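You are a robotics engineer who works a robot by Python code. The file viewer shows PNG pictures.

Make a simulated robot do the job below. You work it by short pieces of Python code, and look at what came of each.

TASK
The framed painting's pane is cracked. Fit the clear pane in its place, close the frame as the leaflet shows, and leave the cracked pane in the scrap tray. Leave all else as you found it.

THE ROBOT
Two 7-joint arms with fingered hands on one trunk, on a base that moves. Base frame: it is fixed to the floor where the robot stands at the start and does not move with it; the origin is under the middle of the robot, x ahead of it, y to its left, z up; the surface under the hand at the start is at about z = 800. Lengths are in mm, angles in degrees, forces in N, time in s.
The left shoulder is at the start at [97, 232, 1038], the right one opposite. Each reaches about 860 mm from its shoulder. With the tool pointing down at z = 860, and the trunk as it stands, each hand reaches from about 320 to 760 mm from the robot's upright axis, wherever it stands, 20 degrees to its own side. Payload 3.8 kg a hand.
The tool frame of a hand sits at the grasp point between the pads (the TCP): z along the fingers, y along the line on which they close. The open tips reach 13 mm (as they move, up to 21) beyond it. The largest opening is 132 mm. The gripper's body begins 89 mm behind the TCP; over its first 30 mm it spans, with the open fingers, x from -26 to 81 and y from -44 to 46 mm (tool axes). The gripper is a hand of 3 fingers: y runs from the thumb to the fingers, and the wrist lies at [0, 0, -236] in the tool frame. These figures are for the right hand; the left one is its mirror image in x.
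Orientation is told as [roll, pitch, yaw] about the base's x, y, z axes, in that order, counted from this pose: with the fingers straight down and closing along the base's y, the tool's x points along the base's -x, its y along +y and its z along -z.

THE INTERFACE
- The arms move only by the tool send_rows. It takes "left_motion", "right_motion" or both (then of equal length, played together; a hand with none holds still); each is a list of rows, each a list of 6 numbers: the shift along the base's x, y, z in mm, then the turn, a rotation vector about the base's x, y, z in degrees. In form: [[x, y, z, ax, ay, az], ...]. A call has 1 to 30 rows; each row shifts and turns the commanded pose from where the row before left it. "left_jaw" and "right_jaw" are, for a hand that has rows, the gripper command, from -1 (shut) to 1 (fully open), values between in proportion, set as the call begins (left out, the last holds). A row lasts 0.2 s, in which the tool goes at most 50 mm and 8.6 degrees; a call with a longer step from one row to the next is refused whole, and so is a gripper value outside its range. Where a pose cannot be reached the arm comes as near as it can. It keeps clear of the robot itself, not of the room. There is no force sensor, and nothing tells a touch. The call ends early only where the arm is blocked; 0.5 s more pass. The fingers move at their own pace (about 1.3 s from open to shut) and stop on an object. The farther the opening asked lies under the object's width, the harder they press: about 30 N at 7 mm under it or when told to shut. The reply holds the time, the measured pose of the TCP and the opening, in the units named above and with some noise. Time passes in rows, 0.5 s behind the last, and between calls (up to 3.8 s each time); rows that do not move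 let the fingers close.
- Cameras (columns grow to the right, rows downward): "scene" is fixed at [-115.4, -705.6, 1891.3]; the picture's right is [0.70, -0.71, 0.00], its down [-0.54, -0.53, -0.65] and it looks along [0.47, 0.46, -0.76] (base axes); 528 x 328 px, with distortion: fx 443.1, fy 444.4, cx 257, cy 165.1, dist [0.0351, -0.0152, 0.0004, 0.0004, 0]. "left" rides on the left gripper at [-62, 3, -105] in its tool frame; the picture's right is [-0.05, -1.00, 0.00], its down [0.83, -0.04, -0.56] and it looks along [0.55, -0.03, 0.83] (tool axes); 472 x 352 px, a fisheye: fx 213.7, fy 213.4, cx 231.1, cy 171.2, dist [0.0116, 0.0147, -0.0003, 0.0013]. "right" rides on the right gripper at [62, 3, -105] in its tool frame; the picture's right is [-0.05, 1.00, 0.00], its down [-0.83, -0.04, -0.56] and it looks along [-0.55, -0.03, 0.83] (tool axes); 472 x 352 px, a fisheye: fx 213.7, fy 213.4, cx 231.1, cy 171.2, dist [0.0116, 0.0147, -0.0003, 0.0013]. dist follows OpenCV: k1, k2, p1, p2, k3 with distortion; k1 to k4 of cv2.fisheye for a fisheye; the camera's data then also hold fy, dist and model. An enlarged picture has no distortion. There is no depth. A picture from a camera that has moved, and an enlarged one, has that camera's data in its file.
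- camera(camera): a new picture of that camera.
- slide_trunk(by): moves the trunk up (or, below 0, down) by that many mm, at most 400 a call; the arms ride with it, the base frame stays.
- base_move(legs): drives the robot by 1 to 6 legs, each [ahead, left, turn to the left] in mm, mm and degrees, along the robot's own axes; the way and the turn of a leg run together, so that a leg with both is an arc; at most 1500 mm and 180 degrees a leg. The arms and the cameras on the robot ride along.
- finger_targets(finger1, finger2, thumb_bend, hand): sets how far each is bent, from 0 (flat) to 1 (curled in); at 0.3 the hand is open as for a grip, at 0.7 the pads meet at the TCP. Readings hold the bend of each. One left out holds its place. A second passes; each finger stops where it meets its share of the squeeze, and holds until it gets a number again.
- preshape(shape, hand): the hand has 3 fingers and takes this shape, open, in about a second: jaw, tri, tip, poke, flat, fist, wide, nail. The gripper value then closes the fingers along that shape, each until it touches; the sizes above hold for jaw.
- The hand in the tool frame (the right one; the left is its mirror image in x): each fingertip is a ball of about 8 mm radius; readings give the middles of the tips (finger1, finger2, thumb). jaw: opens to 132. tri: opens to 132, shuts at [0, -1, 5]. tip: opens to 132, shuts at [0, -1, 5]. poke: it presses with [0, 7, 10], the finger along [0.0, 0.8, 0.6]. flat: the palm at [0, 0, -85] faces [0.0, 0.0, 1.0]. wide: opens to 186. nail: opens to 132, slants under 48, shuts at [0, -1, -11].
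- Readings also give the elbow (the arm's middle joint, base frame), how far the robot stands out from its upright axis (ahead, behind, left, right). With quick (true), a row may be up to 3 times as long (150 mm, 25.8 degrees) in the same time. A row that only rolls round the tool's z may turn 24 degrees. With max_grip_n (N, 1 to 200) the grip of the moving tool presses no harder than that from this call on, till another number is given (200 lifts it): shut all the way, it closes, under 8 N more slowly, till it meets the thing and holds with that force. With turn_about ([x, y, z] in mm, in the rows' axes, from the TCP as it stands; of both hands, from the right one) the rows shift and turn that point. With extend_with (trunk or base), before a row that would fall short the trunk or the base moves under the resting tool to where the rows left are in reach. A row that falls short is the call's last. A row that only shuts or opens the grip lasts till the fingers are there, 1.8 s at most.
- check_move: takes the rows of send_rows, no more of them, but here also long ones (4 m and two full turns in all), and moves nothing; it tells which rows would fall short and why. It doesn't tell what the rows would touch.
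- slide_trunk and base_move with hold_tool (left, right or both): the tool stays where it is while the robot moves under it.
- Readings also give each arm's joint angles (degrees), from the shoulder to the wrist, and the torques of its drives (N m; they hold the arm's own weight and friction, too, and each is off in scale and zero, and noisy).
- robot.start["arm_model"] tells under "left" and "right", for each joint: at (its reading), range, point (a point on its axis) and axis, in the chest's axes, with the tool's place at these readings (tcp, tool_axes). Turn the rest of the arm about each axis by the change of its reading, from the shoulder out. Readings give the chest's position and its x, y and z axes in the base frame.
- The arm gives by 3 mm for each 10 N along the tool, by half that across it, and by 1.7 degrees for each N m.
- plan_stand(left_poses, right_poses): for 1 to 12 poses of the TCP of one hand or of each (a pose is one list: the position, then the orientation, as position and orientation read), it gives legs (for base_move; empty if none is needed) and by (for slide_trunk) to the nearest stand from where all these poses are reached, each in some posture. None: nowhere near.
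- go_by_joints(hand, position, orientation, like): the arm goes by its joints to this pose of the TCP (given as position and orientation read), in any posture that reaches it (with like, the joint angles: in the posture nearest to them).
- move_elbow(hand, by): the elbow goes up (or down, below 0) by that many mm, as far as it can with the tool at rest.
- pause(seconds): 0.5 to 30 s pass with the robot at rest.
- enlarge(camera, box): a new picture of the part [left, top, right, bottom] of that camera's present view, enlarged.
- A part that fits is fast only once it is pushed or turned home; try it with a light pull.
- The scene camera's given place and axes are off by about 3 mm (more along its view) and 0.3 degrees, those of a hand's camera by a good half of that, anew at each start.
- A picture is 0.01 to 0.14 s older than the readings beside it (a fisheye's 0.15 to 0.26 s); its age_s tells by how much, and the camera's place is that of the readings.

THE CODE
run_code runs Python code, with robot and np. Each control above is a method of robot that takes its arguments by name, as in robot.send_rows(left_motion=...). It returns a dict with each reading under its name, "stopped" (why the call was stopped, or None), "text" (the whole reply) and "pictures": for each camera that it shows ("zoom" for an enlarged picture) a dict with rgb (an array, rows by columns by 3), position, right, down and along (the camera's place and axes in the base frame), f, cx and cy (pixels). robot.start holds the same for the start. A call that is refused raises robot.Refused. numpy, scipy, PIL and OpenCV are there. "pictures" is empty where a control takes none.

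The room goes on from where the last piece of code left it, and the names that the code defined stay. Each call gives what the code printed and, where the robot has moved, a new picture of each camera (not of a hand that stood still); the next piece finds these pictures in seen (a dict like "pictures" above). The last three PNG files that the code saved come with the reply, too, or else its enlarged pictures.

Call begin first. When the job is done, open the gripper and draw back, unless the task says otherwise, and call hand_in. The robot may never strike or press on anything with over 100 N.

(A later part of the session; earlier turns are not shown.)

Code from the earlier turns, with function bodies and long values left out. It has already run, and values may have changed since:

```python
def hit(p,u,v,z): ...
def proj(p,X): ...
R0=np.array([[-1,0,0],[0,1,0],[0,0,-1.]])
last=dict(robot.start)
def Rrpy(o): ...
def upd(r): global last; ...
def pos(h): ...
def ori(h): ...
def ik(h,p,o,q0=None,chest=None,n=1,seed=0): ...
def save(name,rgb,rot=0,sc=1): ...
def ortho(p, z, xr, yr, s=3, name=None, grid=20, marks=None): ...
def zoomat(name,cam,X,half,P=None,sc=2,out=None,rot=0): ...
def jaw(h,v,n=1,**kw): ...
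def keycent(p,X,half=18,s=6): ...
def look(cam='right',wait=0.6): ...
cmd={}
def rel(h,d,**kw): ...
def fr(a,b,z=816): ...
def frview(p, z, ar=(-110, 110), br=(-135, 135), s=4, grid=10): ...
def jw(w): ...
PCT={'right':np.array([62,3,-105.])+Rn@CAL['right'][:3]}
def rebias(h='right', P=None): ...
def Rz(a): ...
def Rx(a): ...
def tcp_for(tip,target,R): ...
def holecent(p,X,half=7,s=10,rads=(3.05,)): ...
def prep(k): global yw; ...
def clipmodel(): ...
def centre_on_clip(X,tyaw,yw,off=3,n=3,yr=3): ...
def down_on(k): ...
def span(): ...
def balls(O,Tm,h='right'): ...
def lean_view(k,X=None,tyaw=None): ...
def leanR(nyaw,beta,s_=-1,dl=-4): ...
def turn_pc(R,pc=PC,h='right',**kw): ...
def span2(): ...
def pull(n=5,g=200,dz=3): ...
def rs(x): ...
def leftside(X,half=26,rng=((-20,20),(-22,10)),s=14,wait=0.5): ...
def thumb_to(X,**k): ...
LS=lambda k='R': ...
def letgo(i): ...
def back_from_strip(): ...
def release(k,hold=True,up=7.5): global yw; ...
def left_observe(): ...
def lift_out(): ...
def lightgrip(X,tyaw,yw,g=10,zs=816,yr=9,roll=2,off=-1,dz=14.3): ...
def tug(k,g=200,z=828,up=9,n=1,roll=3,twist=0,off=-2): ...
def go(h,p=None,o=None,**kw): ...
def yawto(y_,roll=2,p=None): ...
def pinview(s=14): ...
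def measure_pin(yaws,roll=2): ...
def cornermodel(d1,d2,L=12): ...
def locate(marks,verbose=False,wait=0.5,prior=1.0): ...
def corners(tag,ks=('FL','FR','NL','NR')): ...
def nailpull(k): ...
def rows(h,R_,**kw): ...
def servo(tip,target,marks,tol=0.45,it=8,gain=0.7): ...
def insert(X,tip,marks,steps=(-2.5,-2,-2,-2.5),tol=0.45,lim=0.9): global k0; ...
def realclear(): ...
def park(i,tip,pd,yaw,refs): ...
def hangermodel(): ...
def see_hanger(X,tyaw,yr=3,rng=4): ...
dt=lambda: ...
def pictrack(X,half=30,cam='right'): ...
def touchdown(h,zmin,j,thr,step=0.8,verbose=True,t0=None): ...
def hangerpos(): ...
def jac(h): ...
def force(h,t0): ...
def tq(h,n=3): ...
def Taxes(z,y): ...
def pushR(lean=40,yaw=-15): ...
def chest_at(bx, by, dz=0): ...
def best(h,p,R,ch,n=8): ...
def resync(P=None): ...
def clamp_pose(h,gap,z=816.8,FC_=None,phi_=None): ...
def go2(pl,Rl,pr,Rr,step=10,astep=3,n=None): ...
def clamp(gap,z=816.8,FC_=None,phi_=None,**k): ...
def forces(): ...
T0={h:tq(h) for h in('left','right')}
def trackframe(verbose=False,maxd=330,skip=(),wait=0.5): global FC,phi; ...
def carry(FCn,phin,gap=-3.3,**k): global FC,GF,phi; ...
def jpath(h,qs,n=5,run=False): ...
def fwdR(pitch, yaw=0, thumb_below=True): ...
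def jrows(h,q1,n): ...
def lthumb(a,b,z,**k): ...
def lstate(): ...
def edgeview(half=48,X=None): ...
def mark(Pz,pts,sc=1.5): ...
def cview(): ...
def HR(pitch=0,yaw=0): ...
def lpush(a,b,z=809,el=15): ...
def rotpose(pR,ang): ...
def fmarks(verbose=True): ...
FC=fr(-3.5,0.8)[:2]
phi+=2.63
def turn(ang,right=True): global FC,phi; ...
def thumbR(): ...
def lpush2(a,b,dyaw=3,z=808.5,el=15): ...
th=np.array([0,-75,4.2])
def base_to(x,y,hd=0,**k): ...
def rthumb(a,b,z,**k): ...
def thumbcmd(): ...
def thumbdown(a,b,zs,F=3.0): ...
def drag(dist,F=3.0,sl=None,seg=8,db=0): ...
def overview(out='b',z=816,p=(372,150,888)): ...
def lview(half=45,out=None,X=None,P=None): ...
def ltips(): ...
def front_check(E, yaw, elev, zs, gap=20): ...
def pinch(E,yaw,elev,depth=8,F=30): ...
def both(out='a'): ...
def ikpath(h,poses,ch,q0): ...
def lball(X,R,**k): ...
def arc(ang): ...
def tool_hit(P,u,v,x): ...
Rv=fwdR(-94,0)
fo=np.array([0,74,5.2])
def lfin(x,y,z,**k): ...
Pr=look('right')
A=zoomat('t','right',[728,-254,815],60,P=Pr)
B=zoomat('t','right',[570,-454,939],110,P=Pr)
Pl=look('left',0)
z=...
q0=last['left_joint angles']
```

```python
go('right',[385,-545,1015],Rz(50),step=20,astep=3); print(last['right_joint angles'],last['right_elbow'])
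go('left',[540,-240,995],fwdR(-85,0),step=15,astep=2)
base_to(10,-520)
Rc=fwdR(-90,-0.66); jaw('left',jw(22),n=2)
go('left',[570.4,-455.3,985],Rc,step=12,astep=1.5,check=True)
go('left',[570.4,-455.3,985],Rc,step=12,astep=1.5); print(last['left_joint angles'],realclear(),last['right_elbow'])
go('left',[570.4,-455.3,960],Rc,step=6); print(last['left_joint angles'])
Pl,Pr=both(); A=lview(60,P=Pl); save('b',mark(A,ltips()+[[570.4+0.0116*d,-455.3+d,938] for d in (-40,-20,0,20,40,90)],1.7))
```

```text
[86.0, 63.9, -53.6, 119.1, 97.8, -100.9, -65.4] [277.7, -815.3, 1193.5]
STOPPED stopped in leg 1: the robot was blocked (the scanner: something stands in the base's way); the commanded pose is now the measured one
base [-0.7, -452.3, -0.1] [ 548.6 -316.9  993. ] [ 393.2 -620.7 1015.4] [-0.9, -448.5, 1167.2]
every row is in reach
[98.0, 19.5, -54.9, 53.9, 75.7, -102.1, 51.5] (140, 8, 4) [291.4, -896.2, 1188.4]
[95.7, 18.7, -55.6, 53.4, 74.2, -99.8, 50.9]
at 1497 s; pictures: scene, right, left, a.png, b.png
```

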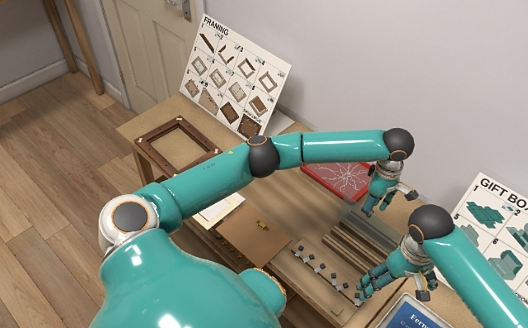

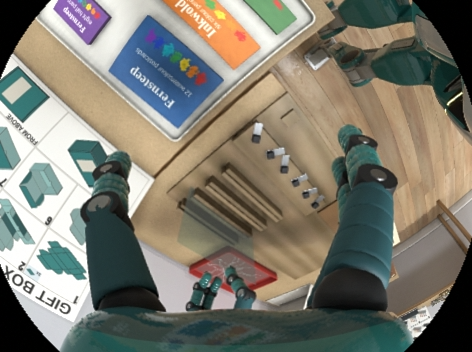

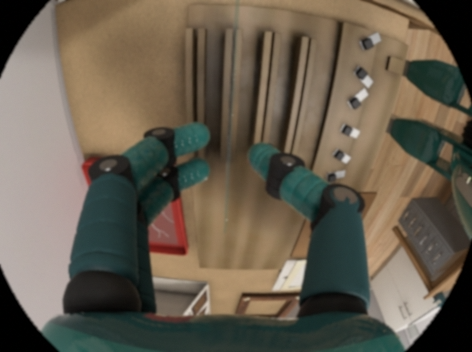

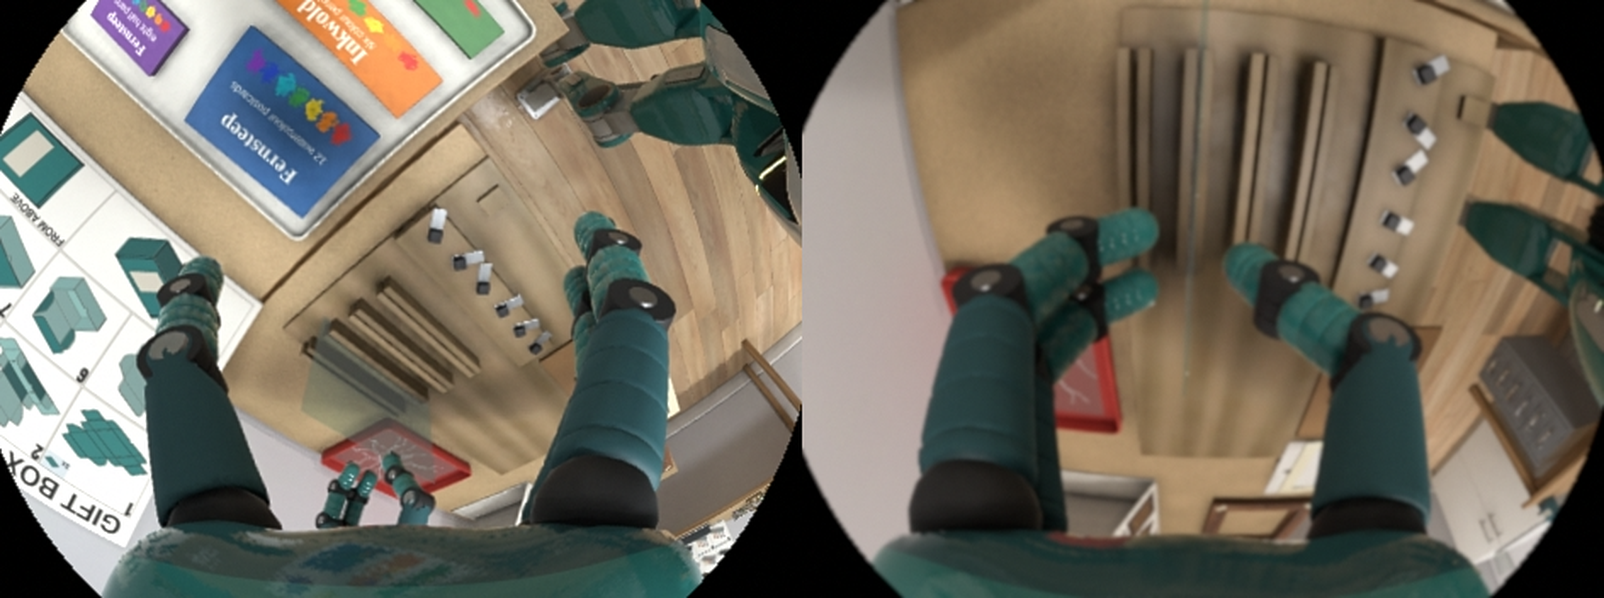

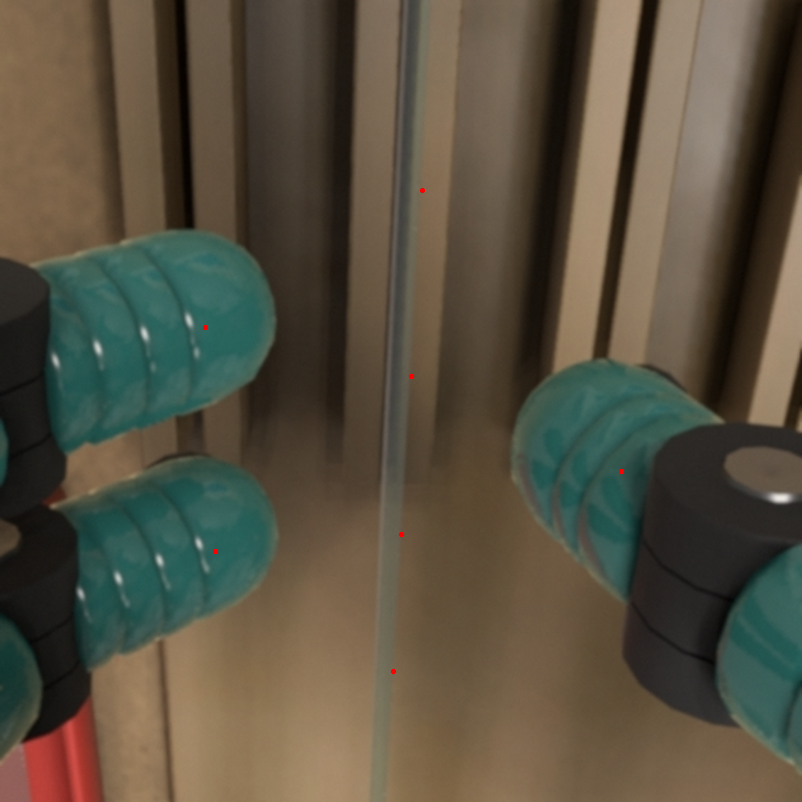

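```python
def base_to(x,y,hd=0,**k):
    bx,by,h=last['robot x, y, heading']; d=Rz(-h)[:2,:2]@np.array([x-bx,y-by])
    r=upd(robot.base_move(legs=[[float(d[0]),float(d[1]),float(hd-h)]],**k)); s=r.get('stopped')
    upd(robot.pause(seconds=0.8))
    for h_ in('left','right'): cmd[h_]=[pos(h_),Rrpy(ori(h_))]
    print('base',last['robot x, y, heading'],pos('left'),pos('right'),last['chest position'])
    if s: raise RuntimeError(s)
jaw('left',jw(15),n=2)
go('left',[570.6,-455.3,945],Rc,step=4); T0['left']=tq('left',2)
go('left',[570.6,-455.3,928],Rc,step=3); tq('left',1); print(force('left',T0['left']))
i1=lview(45)['rgb']
jaw('left',-1,n=5,max_grip_n=26); tq('left',1); print(last['left_width'],last['left_fingertips'],force('left',T0['left']))
rel('left',[0,0,8],step=1.5); tq('left',1); f=force('left',T0['left']); print(f); assert np.linalg.norm(f)<6
rel('left',[0,0,22],step=2.5); tq('left',1); print(force('left',T0['left']))
rel('left',[0,0,25],step=5); i2=lview(45)['rgb']; print(last['left_fingertips'],last['left_joint angles'])
Pl,Pr=both(); save('b',np.hstack([i1,i2]),0,1.3)
_=zoomat('c','right',[570,-455,900],60,P=Pr,out='c',sc=1.6)
```

```text
[-0.06  0.15 -0.25]
0.0 [[-12.1, 6.3, 5.4], [12.1, 7.1, 5.2], [0.2, -6.0, 4.0]] [-0.37 -0.16  0.33]
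[-0.48 -0.1   0.38]
[-0.13  0.03 -0.31]
[[-12.0, 6.3, 5.7], [12.1, 7.1, 5.2], [0.2, -6.0, 4.0]] [97.9, 19.3, -55.5, 53.3, 75.9, -101.3, 51.1]
at 1512 s; pictures: scene, left, a.png, b.png, c.png
```

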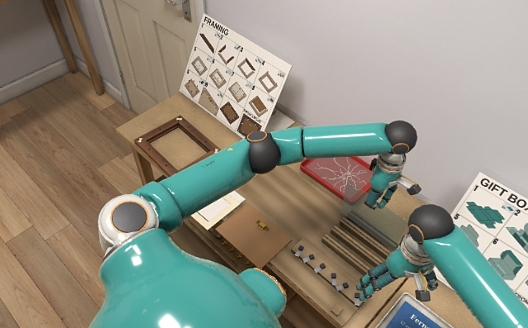

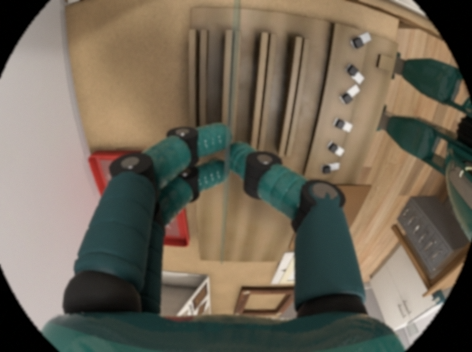

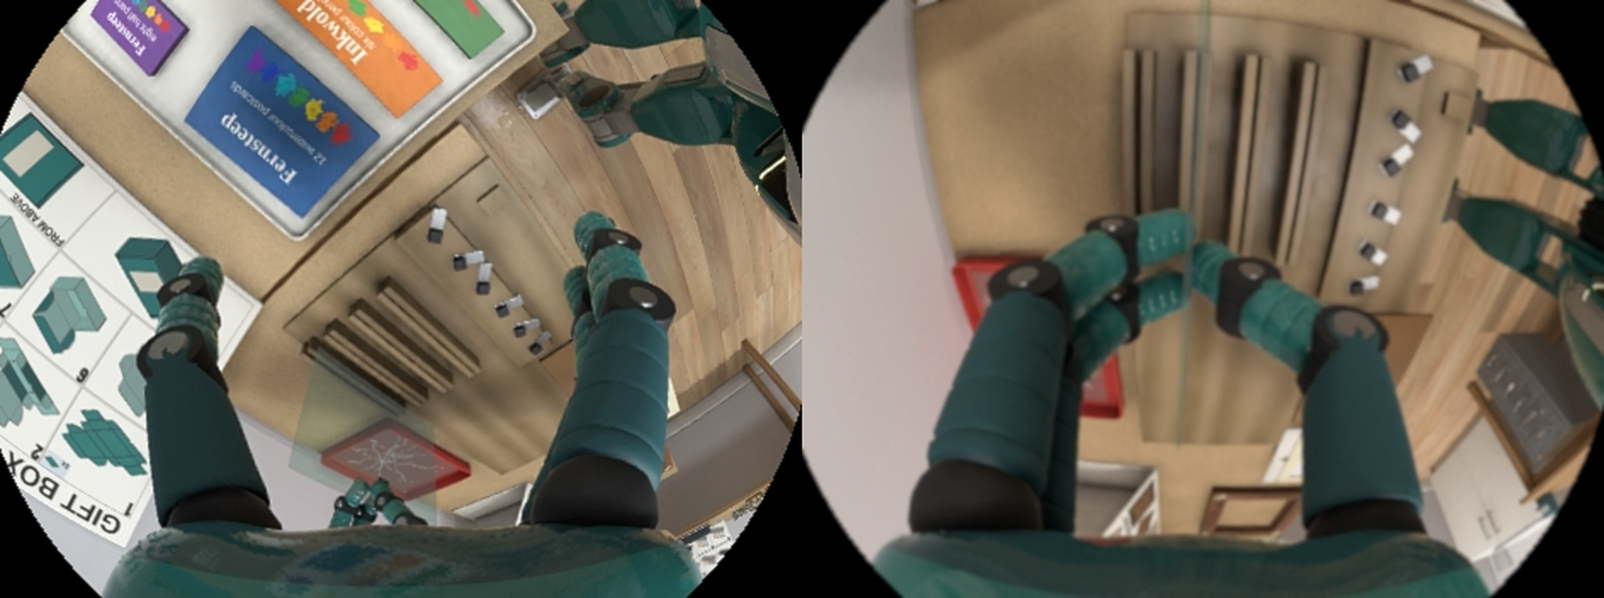

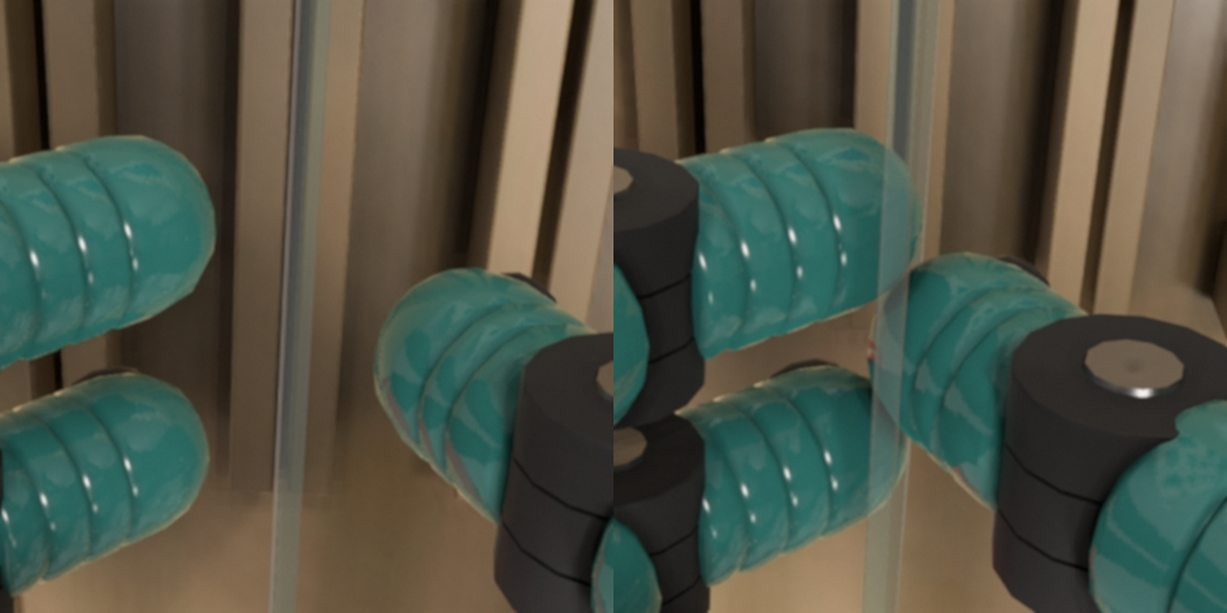

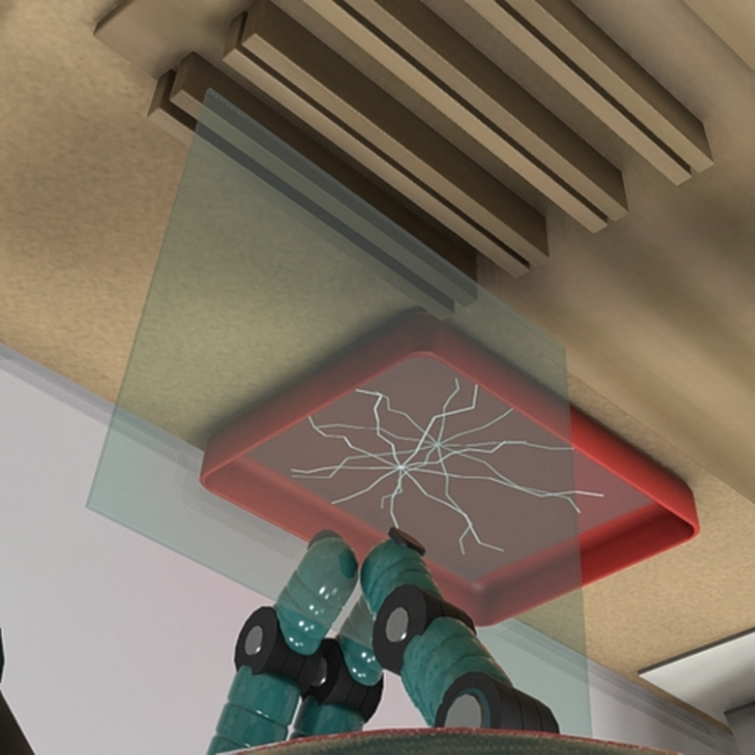

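```python
go('left',[565,-335,990],fwdR(-70,0),step=8,astep=1.5); print(last['left_joint angles'],last['left_elbow'],last['left_fingertips'])
base_to(-244,-440)
go('left',[322,-325,985],fwdR(-35,0),step=8,astep=2); print(last['left_joint angles'],last['left_elbow'])
go('left',[325,-340,980],fwdR(4,0),step=8,astep=2); print(last['left_joint angles'],last['left_elbow'],last['left_fingertips'],realclear())
Pl,Pr=both()
```

```text
[84.8, 45.8, -53.3, 96.0, 66.1, -94.8, 62.5] [338.7, -80.1, 1142.8] [[-12.0, 6.3, 5.7], [12.2, 6.7, 5.3], [0.2, -6.0, 4.0]]
base [-244.3, -437.1, -0.2] [ 325.4 -322.7  989.5] [ 152.4 -609.2 1014.1] [-242.4, -435.9, 1166.7]
[74.6, 50.5, -61.9, 121.7, 23.9, -88.3, 83.0] [69.9, -31.2, 1101.3]
[64.7, 43.4, -79.3, 115.7, -36.1, -88.7, 99.4] [49.3, -50.1, 1027.9] [[-12.0, 6.3, 5.7], [12.2, 6.7, 5.3], [0.2, -6.0, 4.0]] (157, 7, 11)
at 1528 s; pictures: scene, right, left, a.png
```

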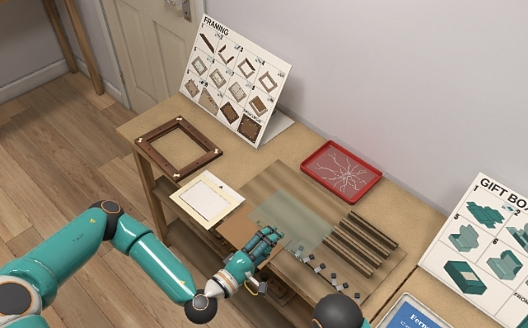

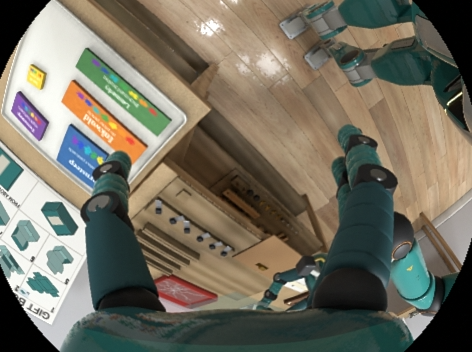

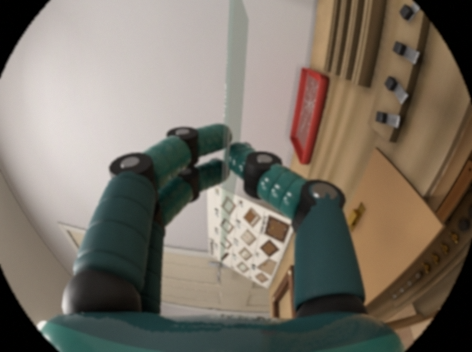

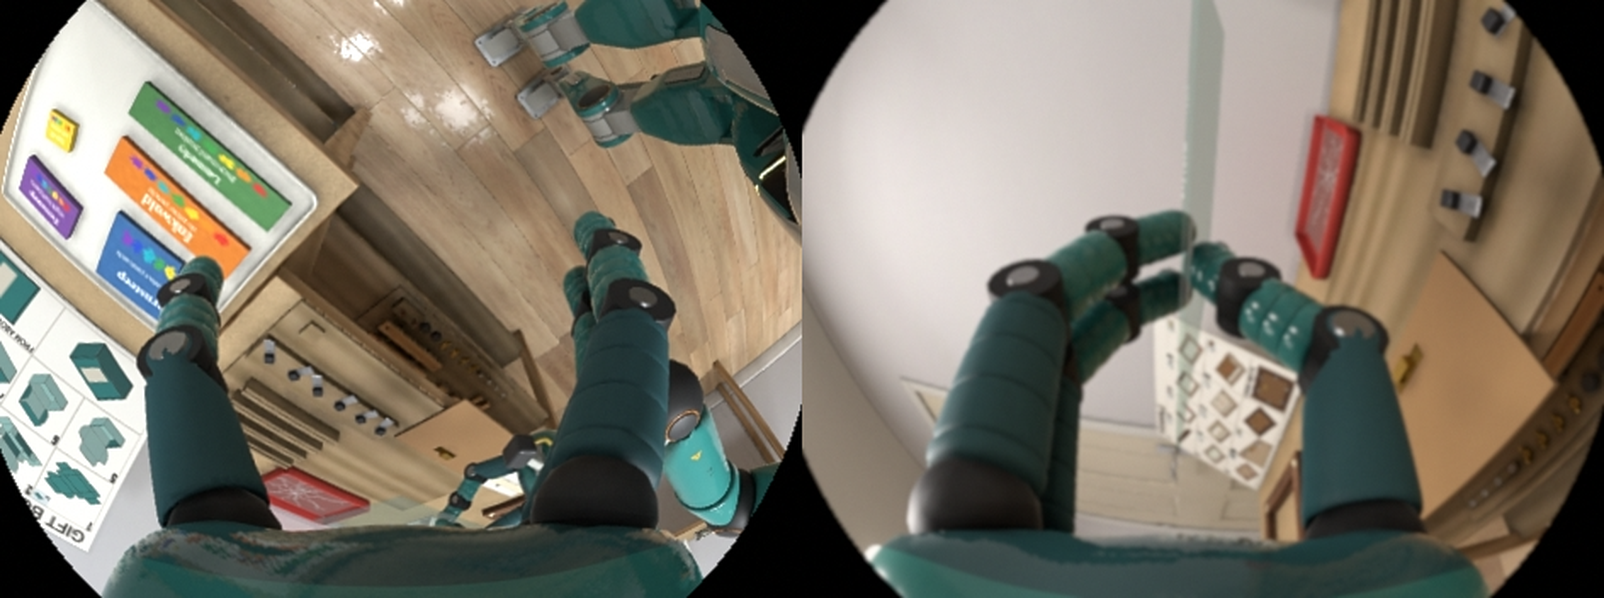

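```python
r=upd(robot.move_elbow(hand='left',by=-130)); print(last['left_elbow'],last['left_joint angles'],last['left_fingertips'])
base_to(-244,168)
go('left',[300,300,985],fwdR(6,0),step=8,astep=2)
r=upd(robot.slide_trunk(by=-90)); tq('left',1); print(r.get('stopped'))
for h in('left','right'): cmd[h]=[pos(h),Rrpy(ori(h))]; print(h,pos(h),ori(h),last[h+'_joint angles'],last[h+'_elbow'])
print(last['chest position'],last['left_fingertips'])
go('right',[395,45,900],Rz(87),step=20,astep=3); print(last['right_joint angles'],realclear())
rebias('right'); trackframe(); Pl,Pr=both()
```

```text
[-54.3, -84.4, 896.7] [35.8, 27.4, -45.0, 114.7, -48.5, -64.4, 72.6] [[-12.0, 6.3, 5.7], [12.2, 6.7, 5.3], [0.2, -6.0, 4.0]]
base [-241.2, 165.5, 0.4] [319.3 266.6 981.6] [ 152.    -3.8 1014.5] [-243.7, 165.0, 1167.0]
None
left [298.7 300.4 896.4] [ 95.9   0.  -90.2] [22.5, 3.0, -17.3, 128.0, -44.5, -34.1, 36.0] [-181.2, 401.9, 736.1]
right [151.2  -5.2 925.8] [ 0.2  0.2 50.7] [91.3, 64.4, -37.5, 127.6, 99.6, -111.4, -56.4] [97.4, -275.0, 1051.5]
[-202.3, 164.6, 1071.0] [[-12.0, 6.3, 5.7], [12.2, 6.7, 5.3], [0.2, -6.0, 4.0]]
[110.8, 41.1, -61.0, 60.7, 83.8, -100.5, -133.2] (181, 8, 11)
frame [429.75 196.53] -4.24 n 5 res [0.2 0.9 1.3 0.3 0.6]
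at 1545 s; pictures: scene, right, left, a.png
```

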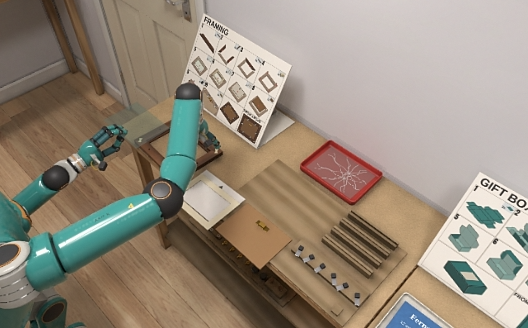

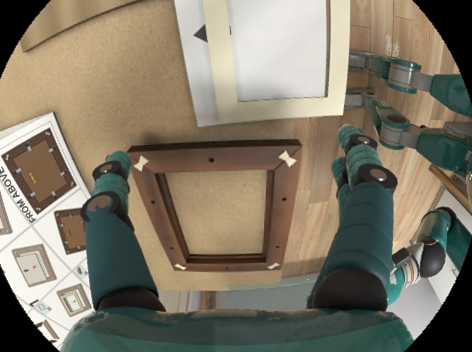

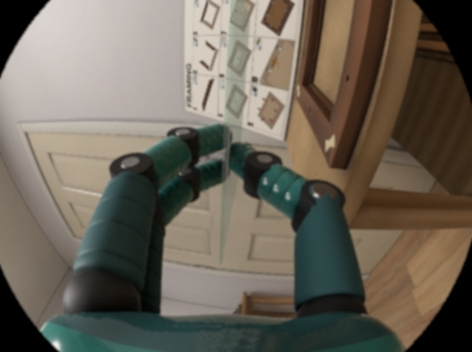

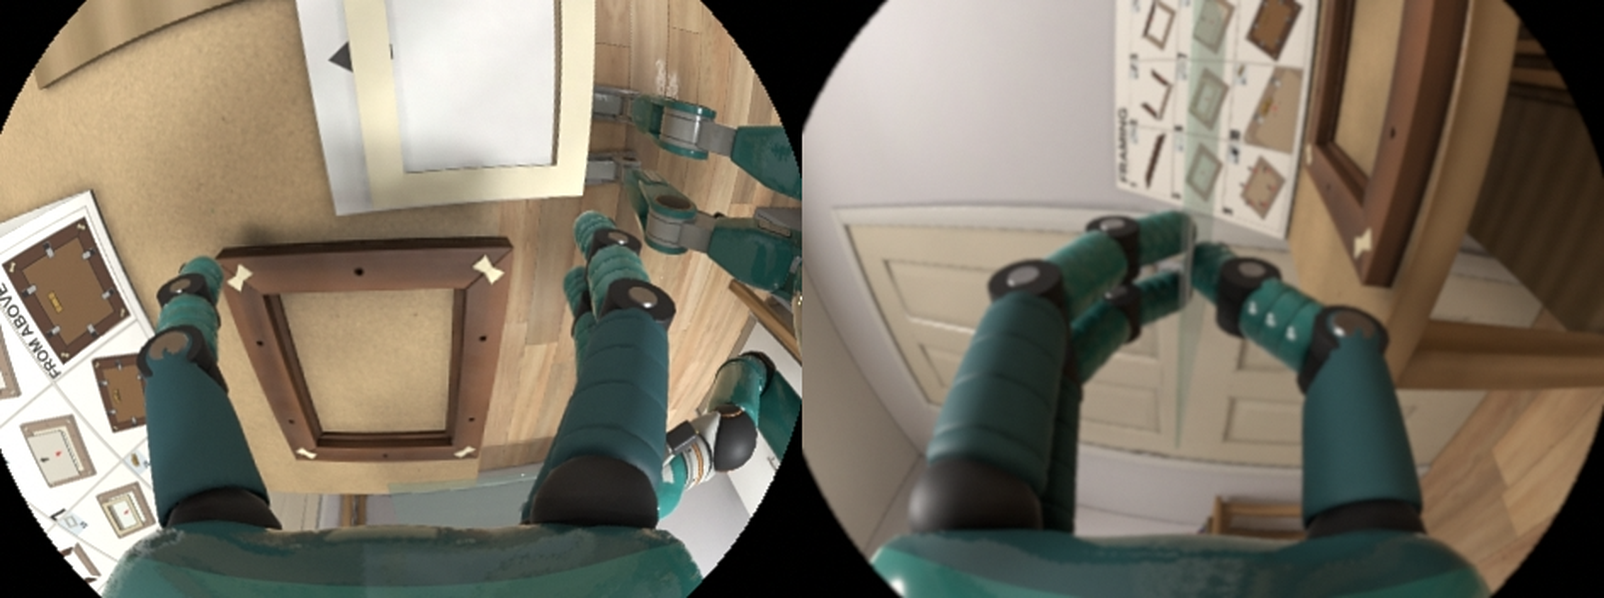

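```python
go('left',[290,400,900],fwdR(6,0),step=8,astep=2)
def corners_view(p=(395,150,905),yaw=87,s=9,out='a',z=816):
    go('right',list(p),Rz(yaw),step=15,astep=3); trackframe(); P=look(); T={}
    for k,(a,b) in {'FL':(76,101),'FR':(76,-101),'NL':(-76,101),'NR':(-76,-101)}.items():
        A=zoomat('t','right',fr(a,b),36,P=P); T[k]=frview(A,z,ar=(a-24,a+24),br=(b-24,b+24),s=s,grid=5)
    save(out,np.vstack([np.hstack([T['FL'],T['FR']]),np.hstack([T['NL'],T['NR']])])); return P
P=corners_view(); print(realclear())
```

```text
frame [428.15 197.17] -3.66 n 10 res [1.1 1.7 1.5 1.5 1.1 1.2 1.  1.3 1.  1.3]
(178, 8, 11)
at 1551 s; pictures: scene, right, left, a.png
```

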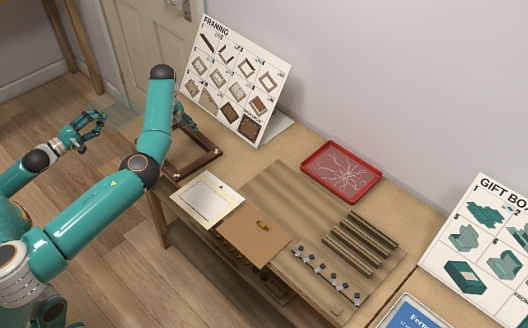

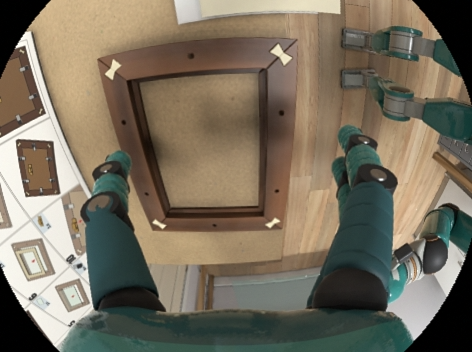

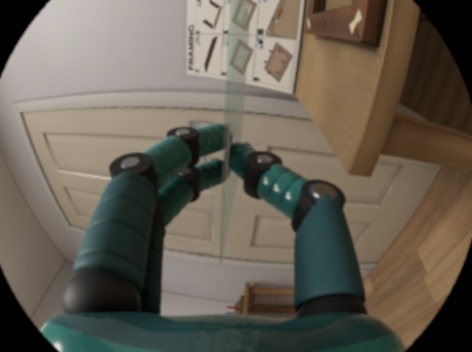

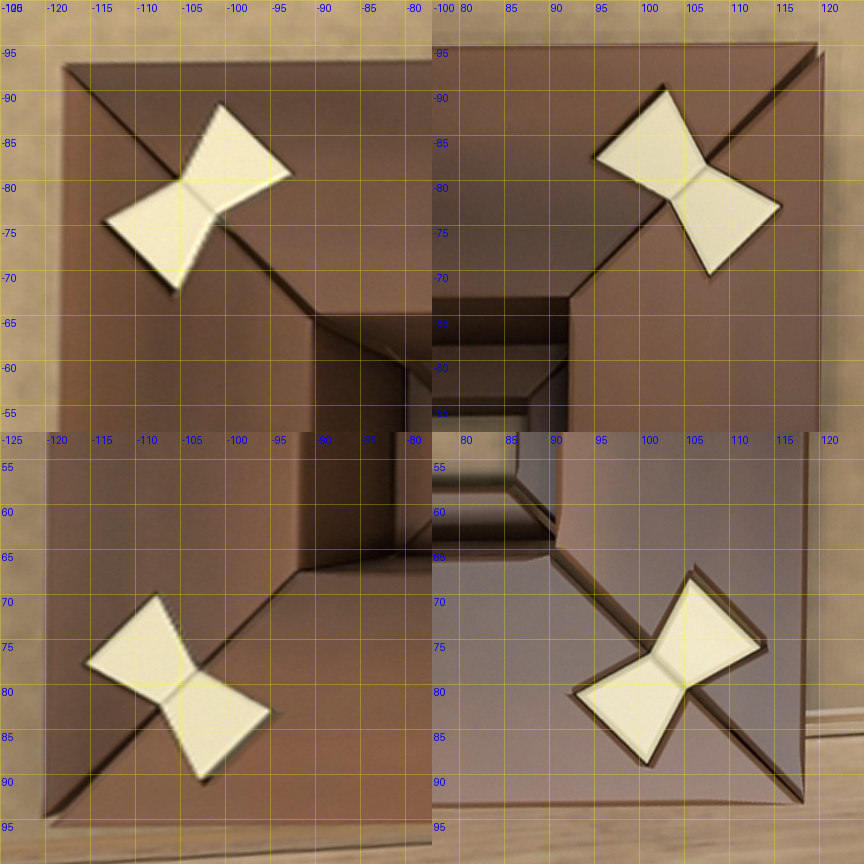

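```python
def frame_marks(P=None,verbose=True):
    P=P or look(); out={}
    for k,m in (('NR',(-80.3,-48.3)),('NL',(-80.3,48.3)),('FR',(80.3,-48.3)),('FL',(80.3,48.3)),('R',(0,-105.2)),('L',(0,105.2))):
        X=fr(*m); u,v=proj(P,X)[0]
        if not(30<u<442 and 22<v<295): continue
        a=zoomat('t','right',X,22,P=P); c,d=holecent(a,X,half=8,rads=(2.72,))
        if holecent.score>0.2: out[k]=(Rz(-phi)@(c-fr(0,0)))[:2]
    for k,m in {'kNR':(-79.1,-104.1),'kNL':(-79.1,104.1),'kFR':(79.1,-104.1),'kFL':(79.1,104.1)}.items():
        X=fr(*m); u,v=proj(P,X)[0]
        if not(30<u<442 and 22<v<295): continue
        a=zoomat('t','right',X,34,P=P); c,d=keycent(a,X,half=17)
        if c is not None and 135<d<170: out[k]=(Rz(-phi)@(c-fr(0,0)))[:2]
    if verbose: print({k:v.round(1).tolist() for k,v in out.items()})
    if all(k in out for k in('kNR','kNL','kFR','kFL')):
        e1=(out['kFL']+out['kFR']-out['kNL']-out['kNR'])/2; e2=(out['kFL']+out['kNL']-out['kFR']-out['kNR'])/2
        a1=np.degrees(np.arctan2(e1[1],e1[0])); a2=np.degrees(np.arctan2(-e2[0],e2[1])); print('sides %.2f bars %.2f shear %.2f'%(a1,a2,a2-a1),'size',np.linalg.norm(e1).round(1),np.linalg.norm(e2).round(1))
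    return out
m0=frame_marks(P)
Rd=Rz(phi+90)@Rx(4)
z=thumbdown(-78,0,815.0,F=2.4)
a,b,z=thumbcmd(); rthumb(a,b-3.6,z,step=0.6); tq('right',1); print(force('right',T0['right']))
rel('right',[0,0,5],n=4); rel('right',[0,0,30],step=10)
P=corners_view(); m1=frame_marks(P)
```

```text
{'NR': [-80.2, -47.2], 'NL': [-81.1, 49.0], 'FR': [80.7, -49.1], 'FL': [79.8, 47.1], 'R': [0.9, -105.4], 'L': [-1.2, 105.3], 'kNR': [-78.5, -103.2], 'kNL': [-80.4, 105.2], 'kFR': [79.7, -105.4], 'kFL': [78.2, 102.9]}
sides -0.82 bars 0.47 shear 1.29 size 158.4 208.4
824.5 [-0.3 -0.2 -0.6]; 823.3 [-0.3  0.  -1.1]; 822.6 [-0.4  0.2 -2. ]; 
[-0.69 -1.35 -1.73]
frame [427.7  196.54] -3.66 n 10 res [1.1 1.5 1.4 1.6 1.2 1.1 0.8 1.4 0.9 1.3]
{'NR': [-80.1, -47.2], 'NL': [-81.1, 48.9], 'FR': [80.7, -49.1], 'FL': [79.7, 47.1], 'R': [0.9, -105.3], 'L': [-1.2, 105.2], 'kNR': [-78.5, -103.3], 'kNL': [-80.3, 105.0], 'kFR': [79.7, -105.3], 'kFL': [78.0, 102.9]}
sides -0.74 bars 0.49 shear 1.23 size 158.3 208.3
at 1566 s; pictures: scene, a.png
```

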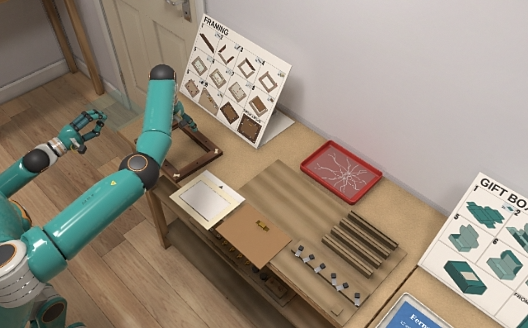

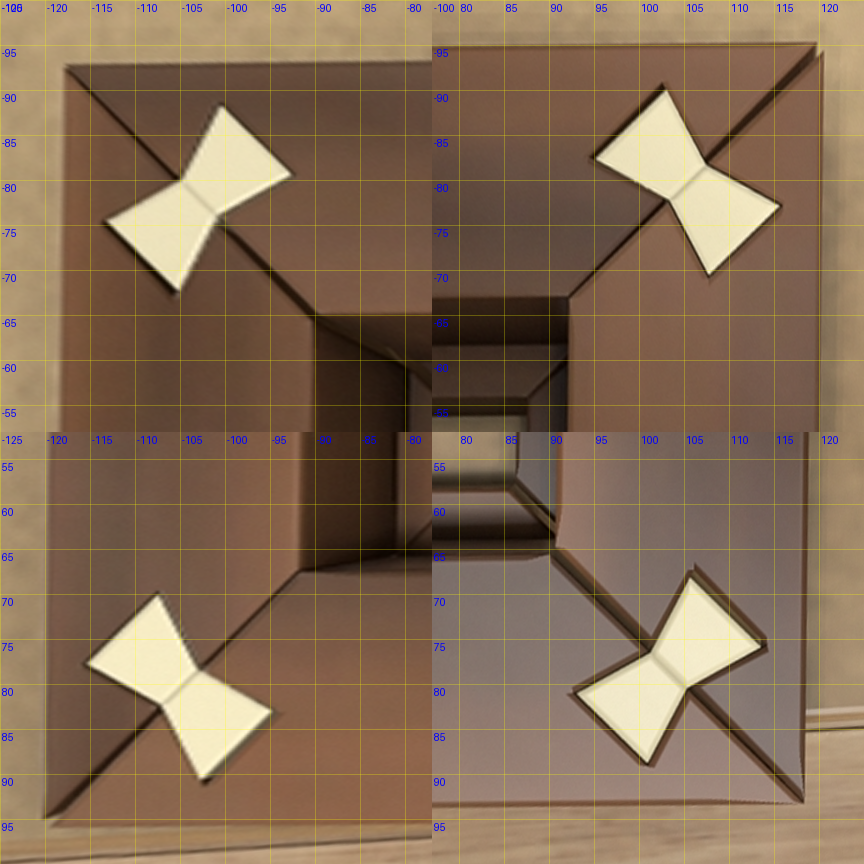

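```python
Rd=Rz(phi+90)@Rx(11)
p=tcp_for(th,fr(84,-135,810),Rd); print(p,ik('right',p,Rd)[0][:3])
rthumb(84,-135,850,step=15,astep=3); rthumb(84,-135,822,step=6); rthumb(84,-134,810,step=3); T0['right']=tq('right',2)
def frkey(k='kFR'):
    P=look(); m={'kFR':(79.1,-104.1),'R':(0,-105.2),'FR':(80.3,-48.3),'NR':(-80.3,-48.3)}; o={}
    for k in('R','FR','NR'):
        X=fr(*m[k]); a=zoomat('t','right',X,22,P=P); c,d=holecent(a,X,half=9,rads=(2.72,)); o[k]=((Rz(-phi)@(c-fr(0,0)))[:2].round(1).tolist(),round(holecent.score,2))
    print(o,force('right',T0['right']))
frkey()
for b in (-129,-127,-125.5):
    rthumb(84,b,810,step=0.8); print(b,end=' '); frkey()
rthumb(84,-134,810,step=2); rthumb(84,-135,850,step=8)
P=corners_view(); m1=frame_marks(P)
```

```text
[430.23  61.1  828.43] (np.float64(10.680869361533821), np.float64(8.884078610922304), array([ 115.29,   18.69,  -68.73,   10.88,   87.42,  -96.39, -159.01]))
!! off by [-11.83  25.6    9.97]
['right hand out of reach, approached as far as the arm can: row 6 (row 6: the arm is stretched; short by 15.0 mm and 2.0 degrees)'] angle err 3.4211997911618757
Traceback (most recent call last):
  File "code179", line 3, in <module>
    rthumb(84,-135,850,step=15,astep=3); rthumb(84,-135,822,step=6); rthumb(84,-134,810,step=3); T0['right']=tq('right',2)
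    ~~~~~~^^^^^^^^^^^^^^^^^^^^^^^^^^^^^
  File "code136", line 2, in rthumb
    def rthumb(a,b,z,**k): return go('right',tcp_for(th,fr(a,b,z),Rd),Rd,**k)
                                  ~~^^^^^^^^^^^^^^^^^^^^^^^^^^^^^^^^^^^^^^^^^
  File "code74", line 9, in go
    print([l for l in r['text'].split('\n') if 'short' in l], 'angle err',ea); cmd[h]=[pos(h),Rrpy(ori(h))]; raise RuntimeError('fell short')
                                                                                                             ^^^^^^^^^^^^^^^^^^^^^^^^^^^^^^^^
RuntimeError: fell short
at 1568 s; pictures: scene, right
```

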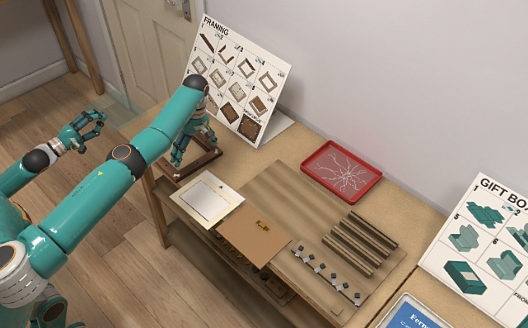

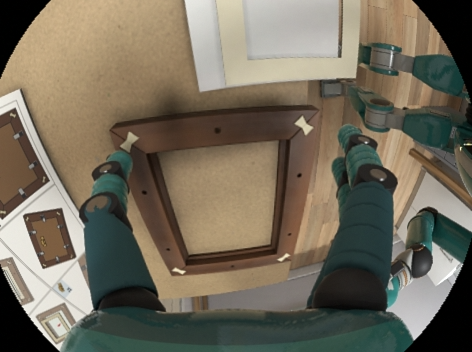

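```python
go('right',[385,75,890],Rz(87)@Rx(5),step=15,astep=3)
base_to(-180,140); rebias('right')
Rd=Rz(phi+90)@Rx(10)
p=tcp_for(th,fr(84,-135,810),Rd); print(p,ik('right',p,Rd)[0][:3])
rthumb(84,-135,850,step=15,astep=3); rthumb(84,-135,822,step=6); rthumb(84,-134,810,step=3); T0['right']=tq('right',2)
def frkey(k='kFR'):
    P=look(); m={'kFR':(79.1,-104.1),'R':(0,-105.2),'FR':(80.3,-48.3),'NR':(-80.3,-48.3)}; o={}
    for k in('R','FR','NR'):
        X=fr(*m[k]); a=zoomat('t','right',X,22,P=P); c,d=holecent(a,X,half=9,rads=(2.72,)); o[k]=((Rz(-phi)@(c-fr(0,0)))[:2].round(1).tolist(),round(float(holecent.score),2))
    print(o,force('right',T0['right']))
frkey()
for b in (-129,-127,-125.5):
    rthumb(84,b,810,step=0.8); print(b,end=' '); frkey()
rthumb(84,-134,810,step=2); rthumb(84,-135,850,step=8)
P=corners_view(); m1=frame_marks(P)
```

```text
base [-181.8, 137.4, 0.2] [354.8 370.2 898.6] [445.4  44.8 889.6] [-138.0, 138.9, 1066.9]
[429.92  61.12 827.16] (np.float64(0.0011773838056651264), np.float64(25.17067675135941), array([ 117.91,   35.06,  -87.63,   52.44,  107.96,  -89.83, -134.71]))
{'R': ([1.0, -104.6], 0.46), 'FR': ([81.2, -48.0], 0.45), 'NR': ([-80.2, -46.2], 0.44)} [-0.06  0.12 -0.1 ]
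-129 {'R': ([0.6, -104.6], 0.44), 'FR': ([80.8, -48.0], 0.44), 'NR': ([-80.8, -46.1], 0.44)} [ 0.05  0.04 -0.17]
-127 {'R': ([0.7, -103.8], 0.44), 'FR': ([81.5, -46.5], 0.45), 'NR': ([-81.0, -45.1], 0.44)} [0.08 0.09 0.05]
-125.5 {'R': ([0.9, -103.2], 0.43), 'FR': ([81.1, -46.1], 0.44), 'NR': ([-80.5, -45.3], 0.44)} [ 0.35  0.61 -0.41]
frame [428.35 196.9 ] -3.56 n 10 res [0.9 0.8 0.6 1.3 0.8 0.5 0.5 1.2 0.7 0.9]
{'NR': [-80.1, -47.3], 'NL': [-80.8, 48.8], 'FR': [80.4, -48.7], 'FL': [79.8, 47.5], 'R': [0.6, -105.1], 'L': [-0.8, 105.3], 'kNR': [-78.6, -103.2], 'kNL': [-79.8, 104.9], 'kFR': [79.4, -104.5], 'kFL': [78.4, 103.3]}
sides -0.52 bars 0.30 shear 0.82 size 158.2 208.0
at 1589 s; pictures: scene, right, left, a.png
```

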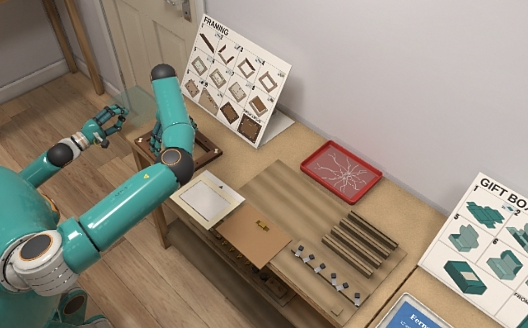

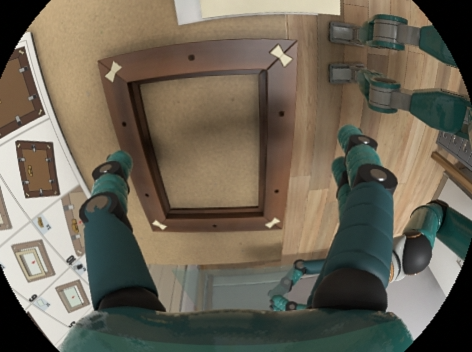

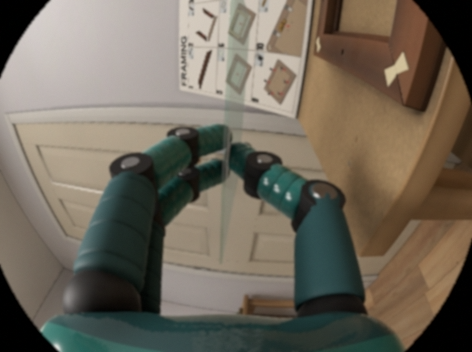

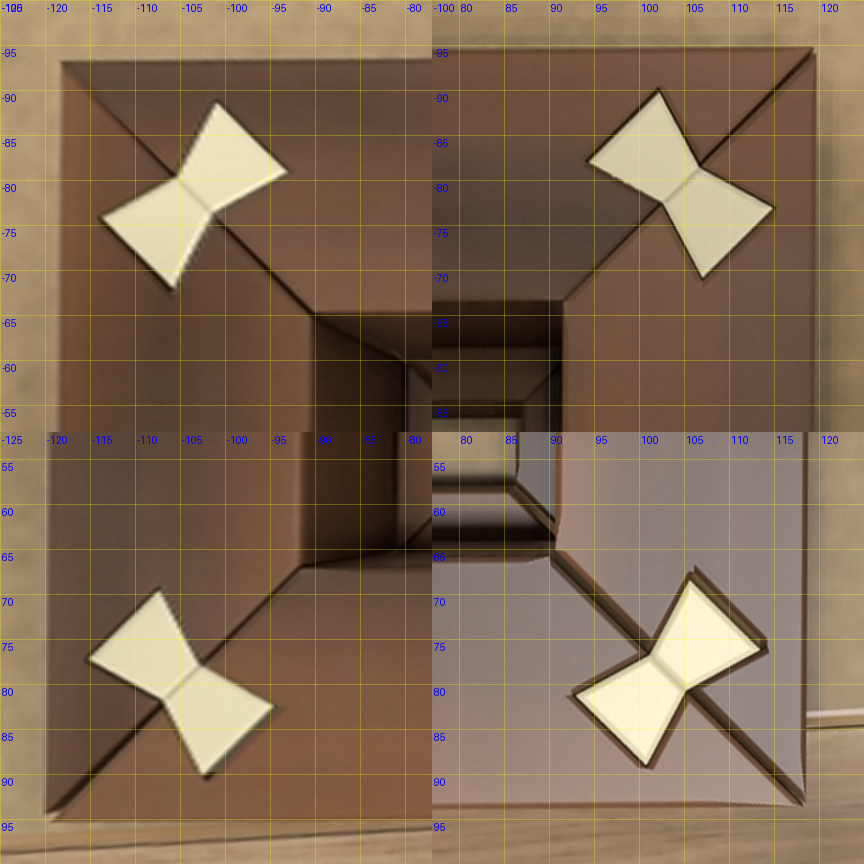

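```python
rthumb(84,-135,850,step=15,astep=3); rthumb(84,-135,822,step=6); rthumb(84,-134,810,step=3); T0['right']=tq('right',2)
frkey()
for b in (-127,-125,-123.6):
    rthumb(84,b,810,step=0.8); print(b,end=' '); frkey()
rthumb(84,-134,810,step=2); rthumb(84,-135,850,step=8)
P=corners_view(); m1=frame_marks(P)
```

```text
{'R': ([0.2, -105.9], 0.34), 'FR': ([80.1, -49.2], 0.44), 'NR': ([-80.5, -48.6], 0.43)} [-0.04  0.04 -0.39]
-127 {'R': ([-0.3, -103.8], 0.28), 'FR': ([80.1, -46.9], 0.44), 'NR': ([-81.6, -45.9], 0.44)} [-0.04  0.11 -0.6 ]
-125 {'R': ([-0.2, -104.3], 0.23), 'FR': ([79.8, -46.9], 0.44), 'NR': ([-81.5, -47.1], 0.44)} [ 0.24  0.5  -0.47]
-123.6 {'R': ([0.4, -103.8], 0.21), 'FR': ([80.5, -46.2], 0.44), 'NR': ([-80.7, -46.9], 0.44)} [-0.09  0.51 -0.59]
frame [427.44 197.42] -3.18 n 10 res [0.3 0.7 0.4 0.2 0.3 0.5 0.3 0.1 0.5 0.4]
{'NR': [-80.6, -47.9], 'NL': [-80.9, 48.7], 'FR': [80.5, -48.2], 'FL': [80.4, 48.4], 'R': [0.3, -105.4], 'L': [-0.2, 105.9], 'kNR': [-79.5, -104.0], 'kNL': [-79.7, 105.1], 'kFR': [79.4, -104.2], 'kFL': [79.3, 104.5]}
sides -0.14 bars 0.04 shear 0.18 size 158.9 208.9
at 1607 s; pictures: scene, a.png
```

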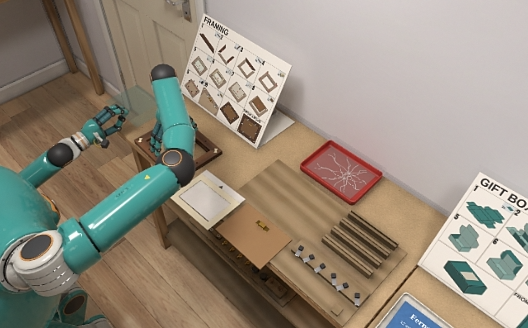

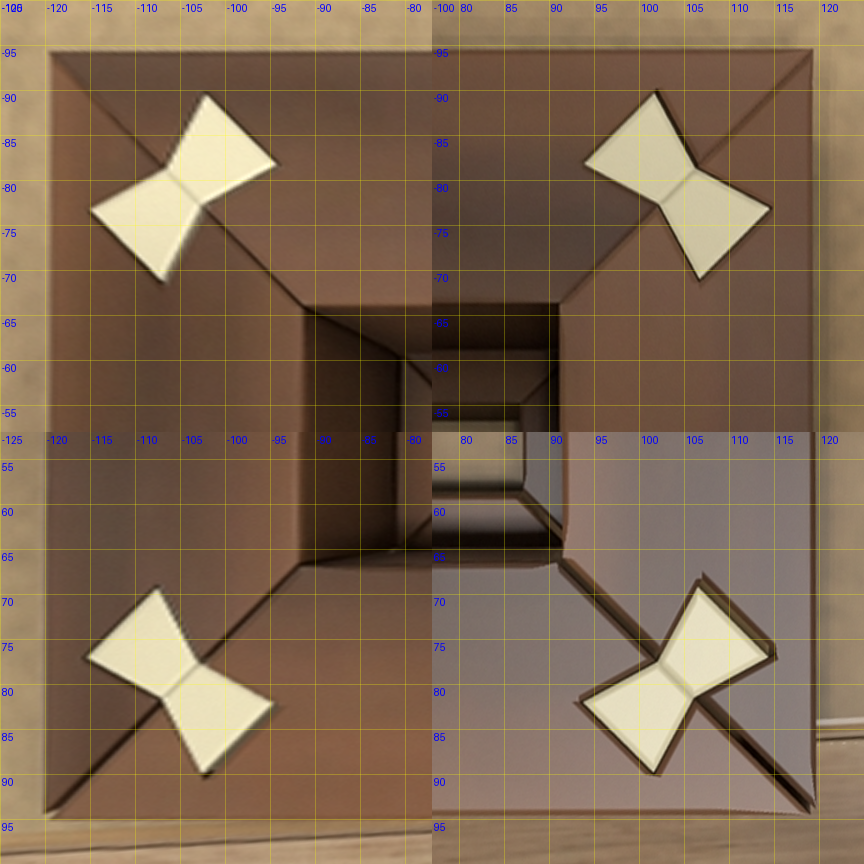

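```python
go('right',[440,130,920],Rz(87),step=15,astep=3)
base_to(-240,168); rebias('right')
jaw('right',jw(80),n=2)
def observer(x=398,z=905):
    R=Rz(phi+90); C=fr((x-FC[0]),-90,0); p=C-R@R0@PCT['right']; p[2]=z
    go('right',p,R,step=15,astep=3); print(last['right_joint angles'],realclear())
observer(); trackframe()
lball(fr(-110,90,880),fwdR(5,phi),step=10,astep=2)
lball(fr(-107,0,848),fwdR(3,phi),step=6,astep=2); print(realclear(),last['left_joint angles'],last['left_fingertips'])
def sideview(out='a',z=816,P=None):
    P=P or look(); print('cam',Rz(-phi)@(P['position']-fr(0,0,0)))
    A=zoomat('t','right',fr(0,-90,z),45,P=P); B=zoomat('t','right',fr(-70,-90,z),45,P=P); C=zoomat('t','right',fr(0,90,z),30,P=P)
    ims=[frview(A,z,ar=(-25,25),br=(-110,-70),s=12,grid=5),frview(B,z,ar=(-95,-45),br=(-110,-70),s=12,grid=5),frview(C,z,ar=(-25,25),br=(70,110),s=12,grid=5)]
    save(out,np.hstack([ims[2],ims[0],ims[1]])); return P
P=sideview(); Pl=look('left',0); save('b',np.hstack([P['rgb'],Pl['rgb']]),0,1.7)
```

```text
base [-238.7, 168.5, 0.2] [295.9 401.5 899.4] [380.5 160.4 922.4] [-195.7, 169.4, 1067.4]
[122.1, 22.3, -70.5, 39.8, 89.5, -96.6, -133.0] (185, 8, 11)
frame [427.74 197.9 ] -3.29 n 9 res [0.3 0.6 0.7 0.3 0.2 0.4 0.5 0.2 0.4]
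(39, 10, 10) [25.1, -7.3, -23.2, 114.0, -59.6, -30.3, 43.1] [[-12.0, 6.3, 5.7], [12.2, 6.7, 5.3], [0.6, -7.4, 4.2]]
cam [ -29.62  -92.69 1011.87]
at 1622 s; pictures: scene, right, left, a.png, b.png
```

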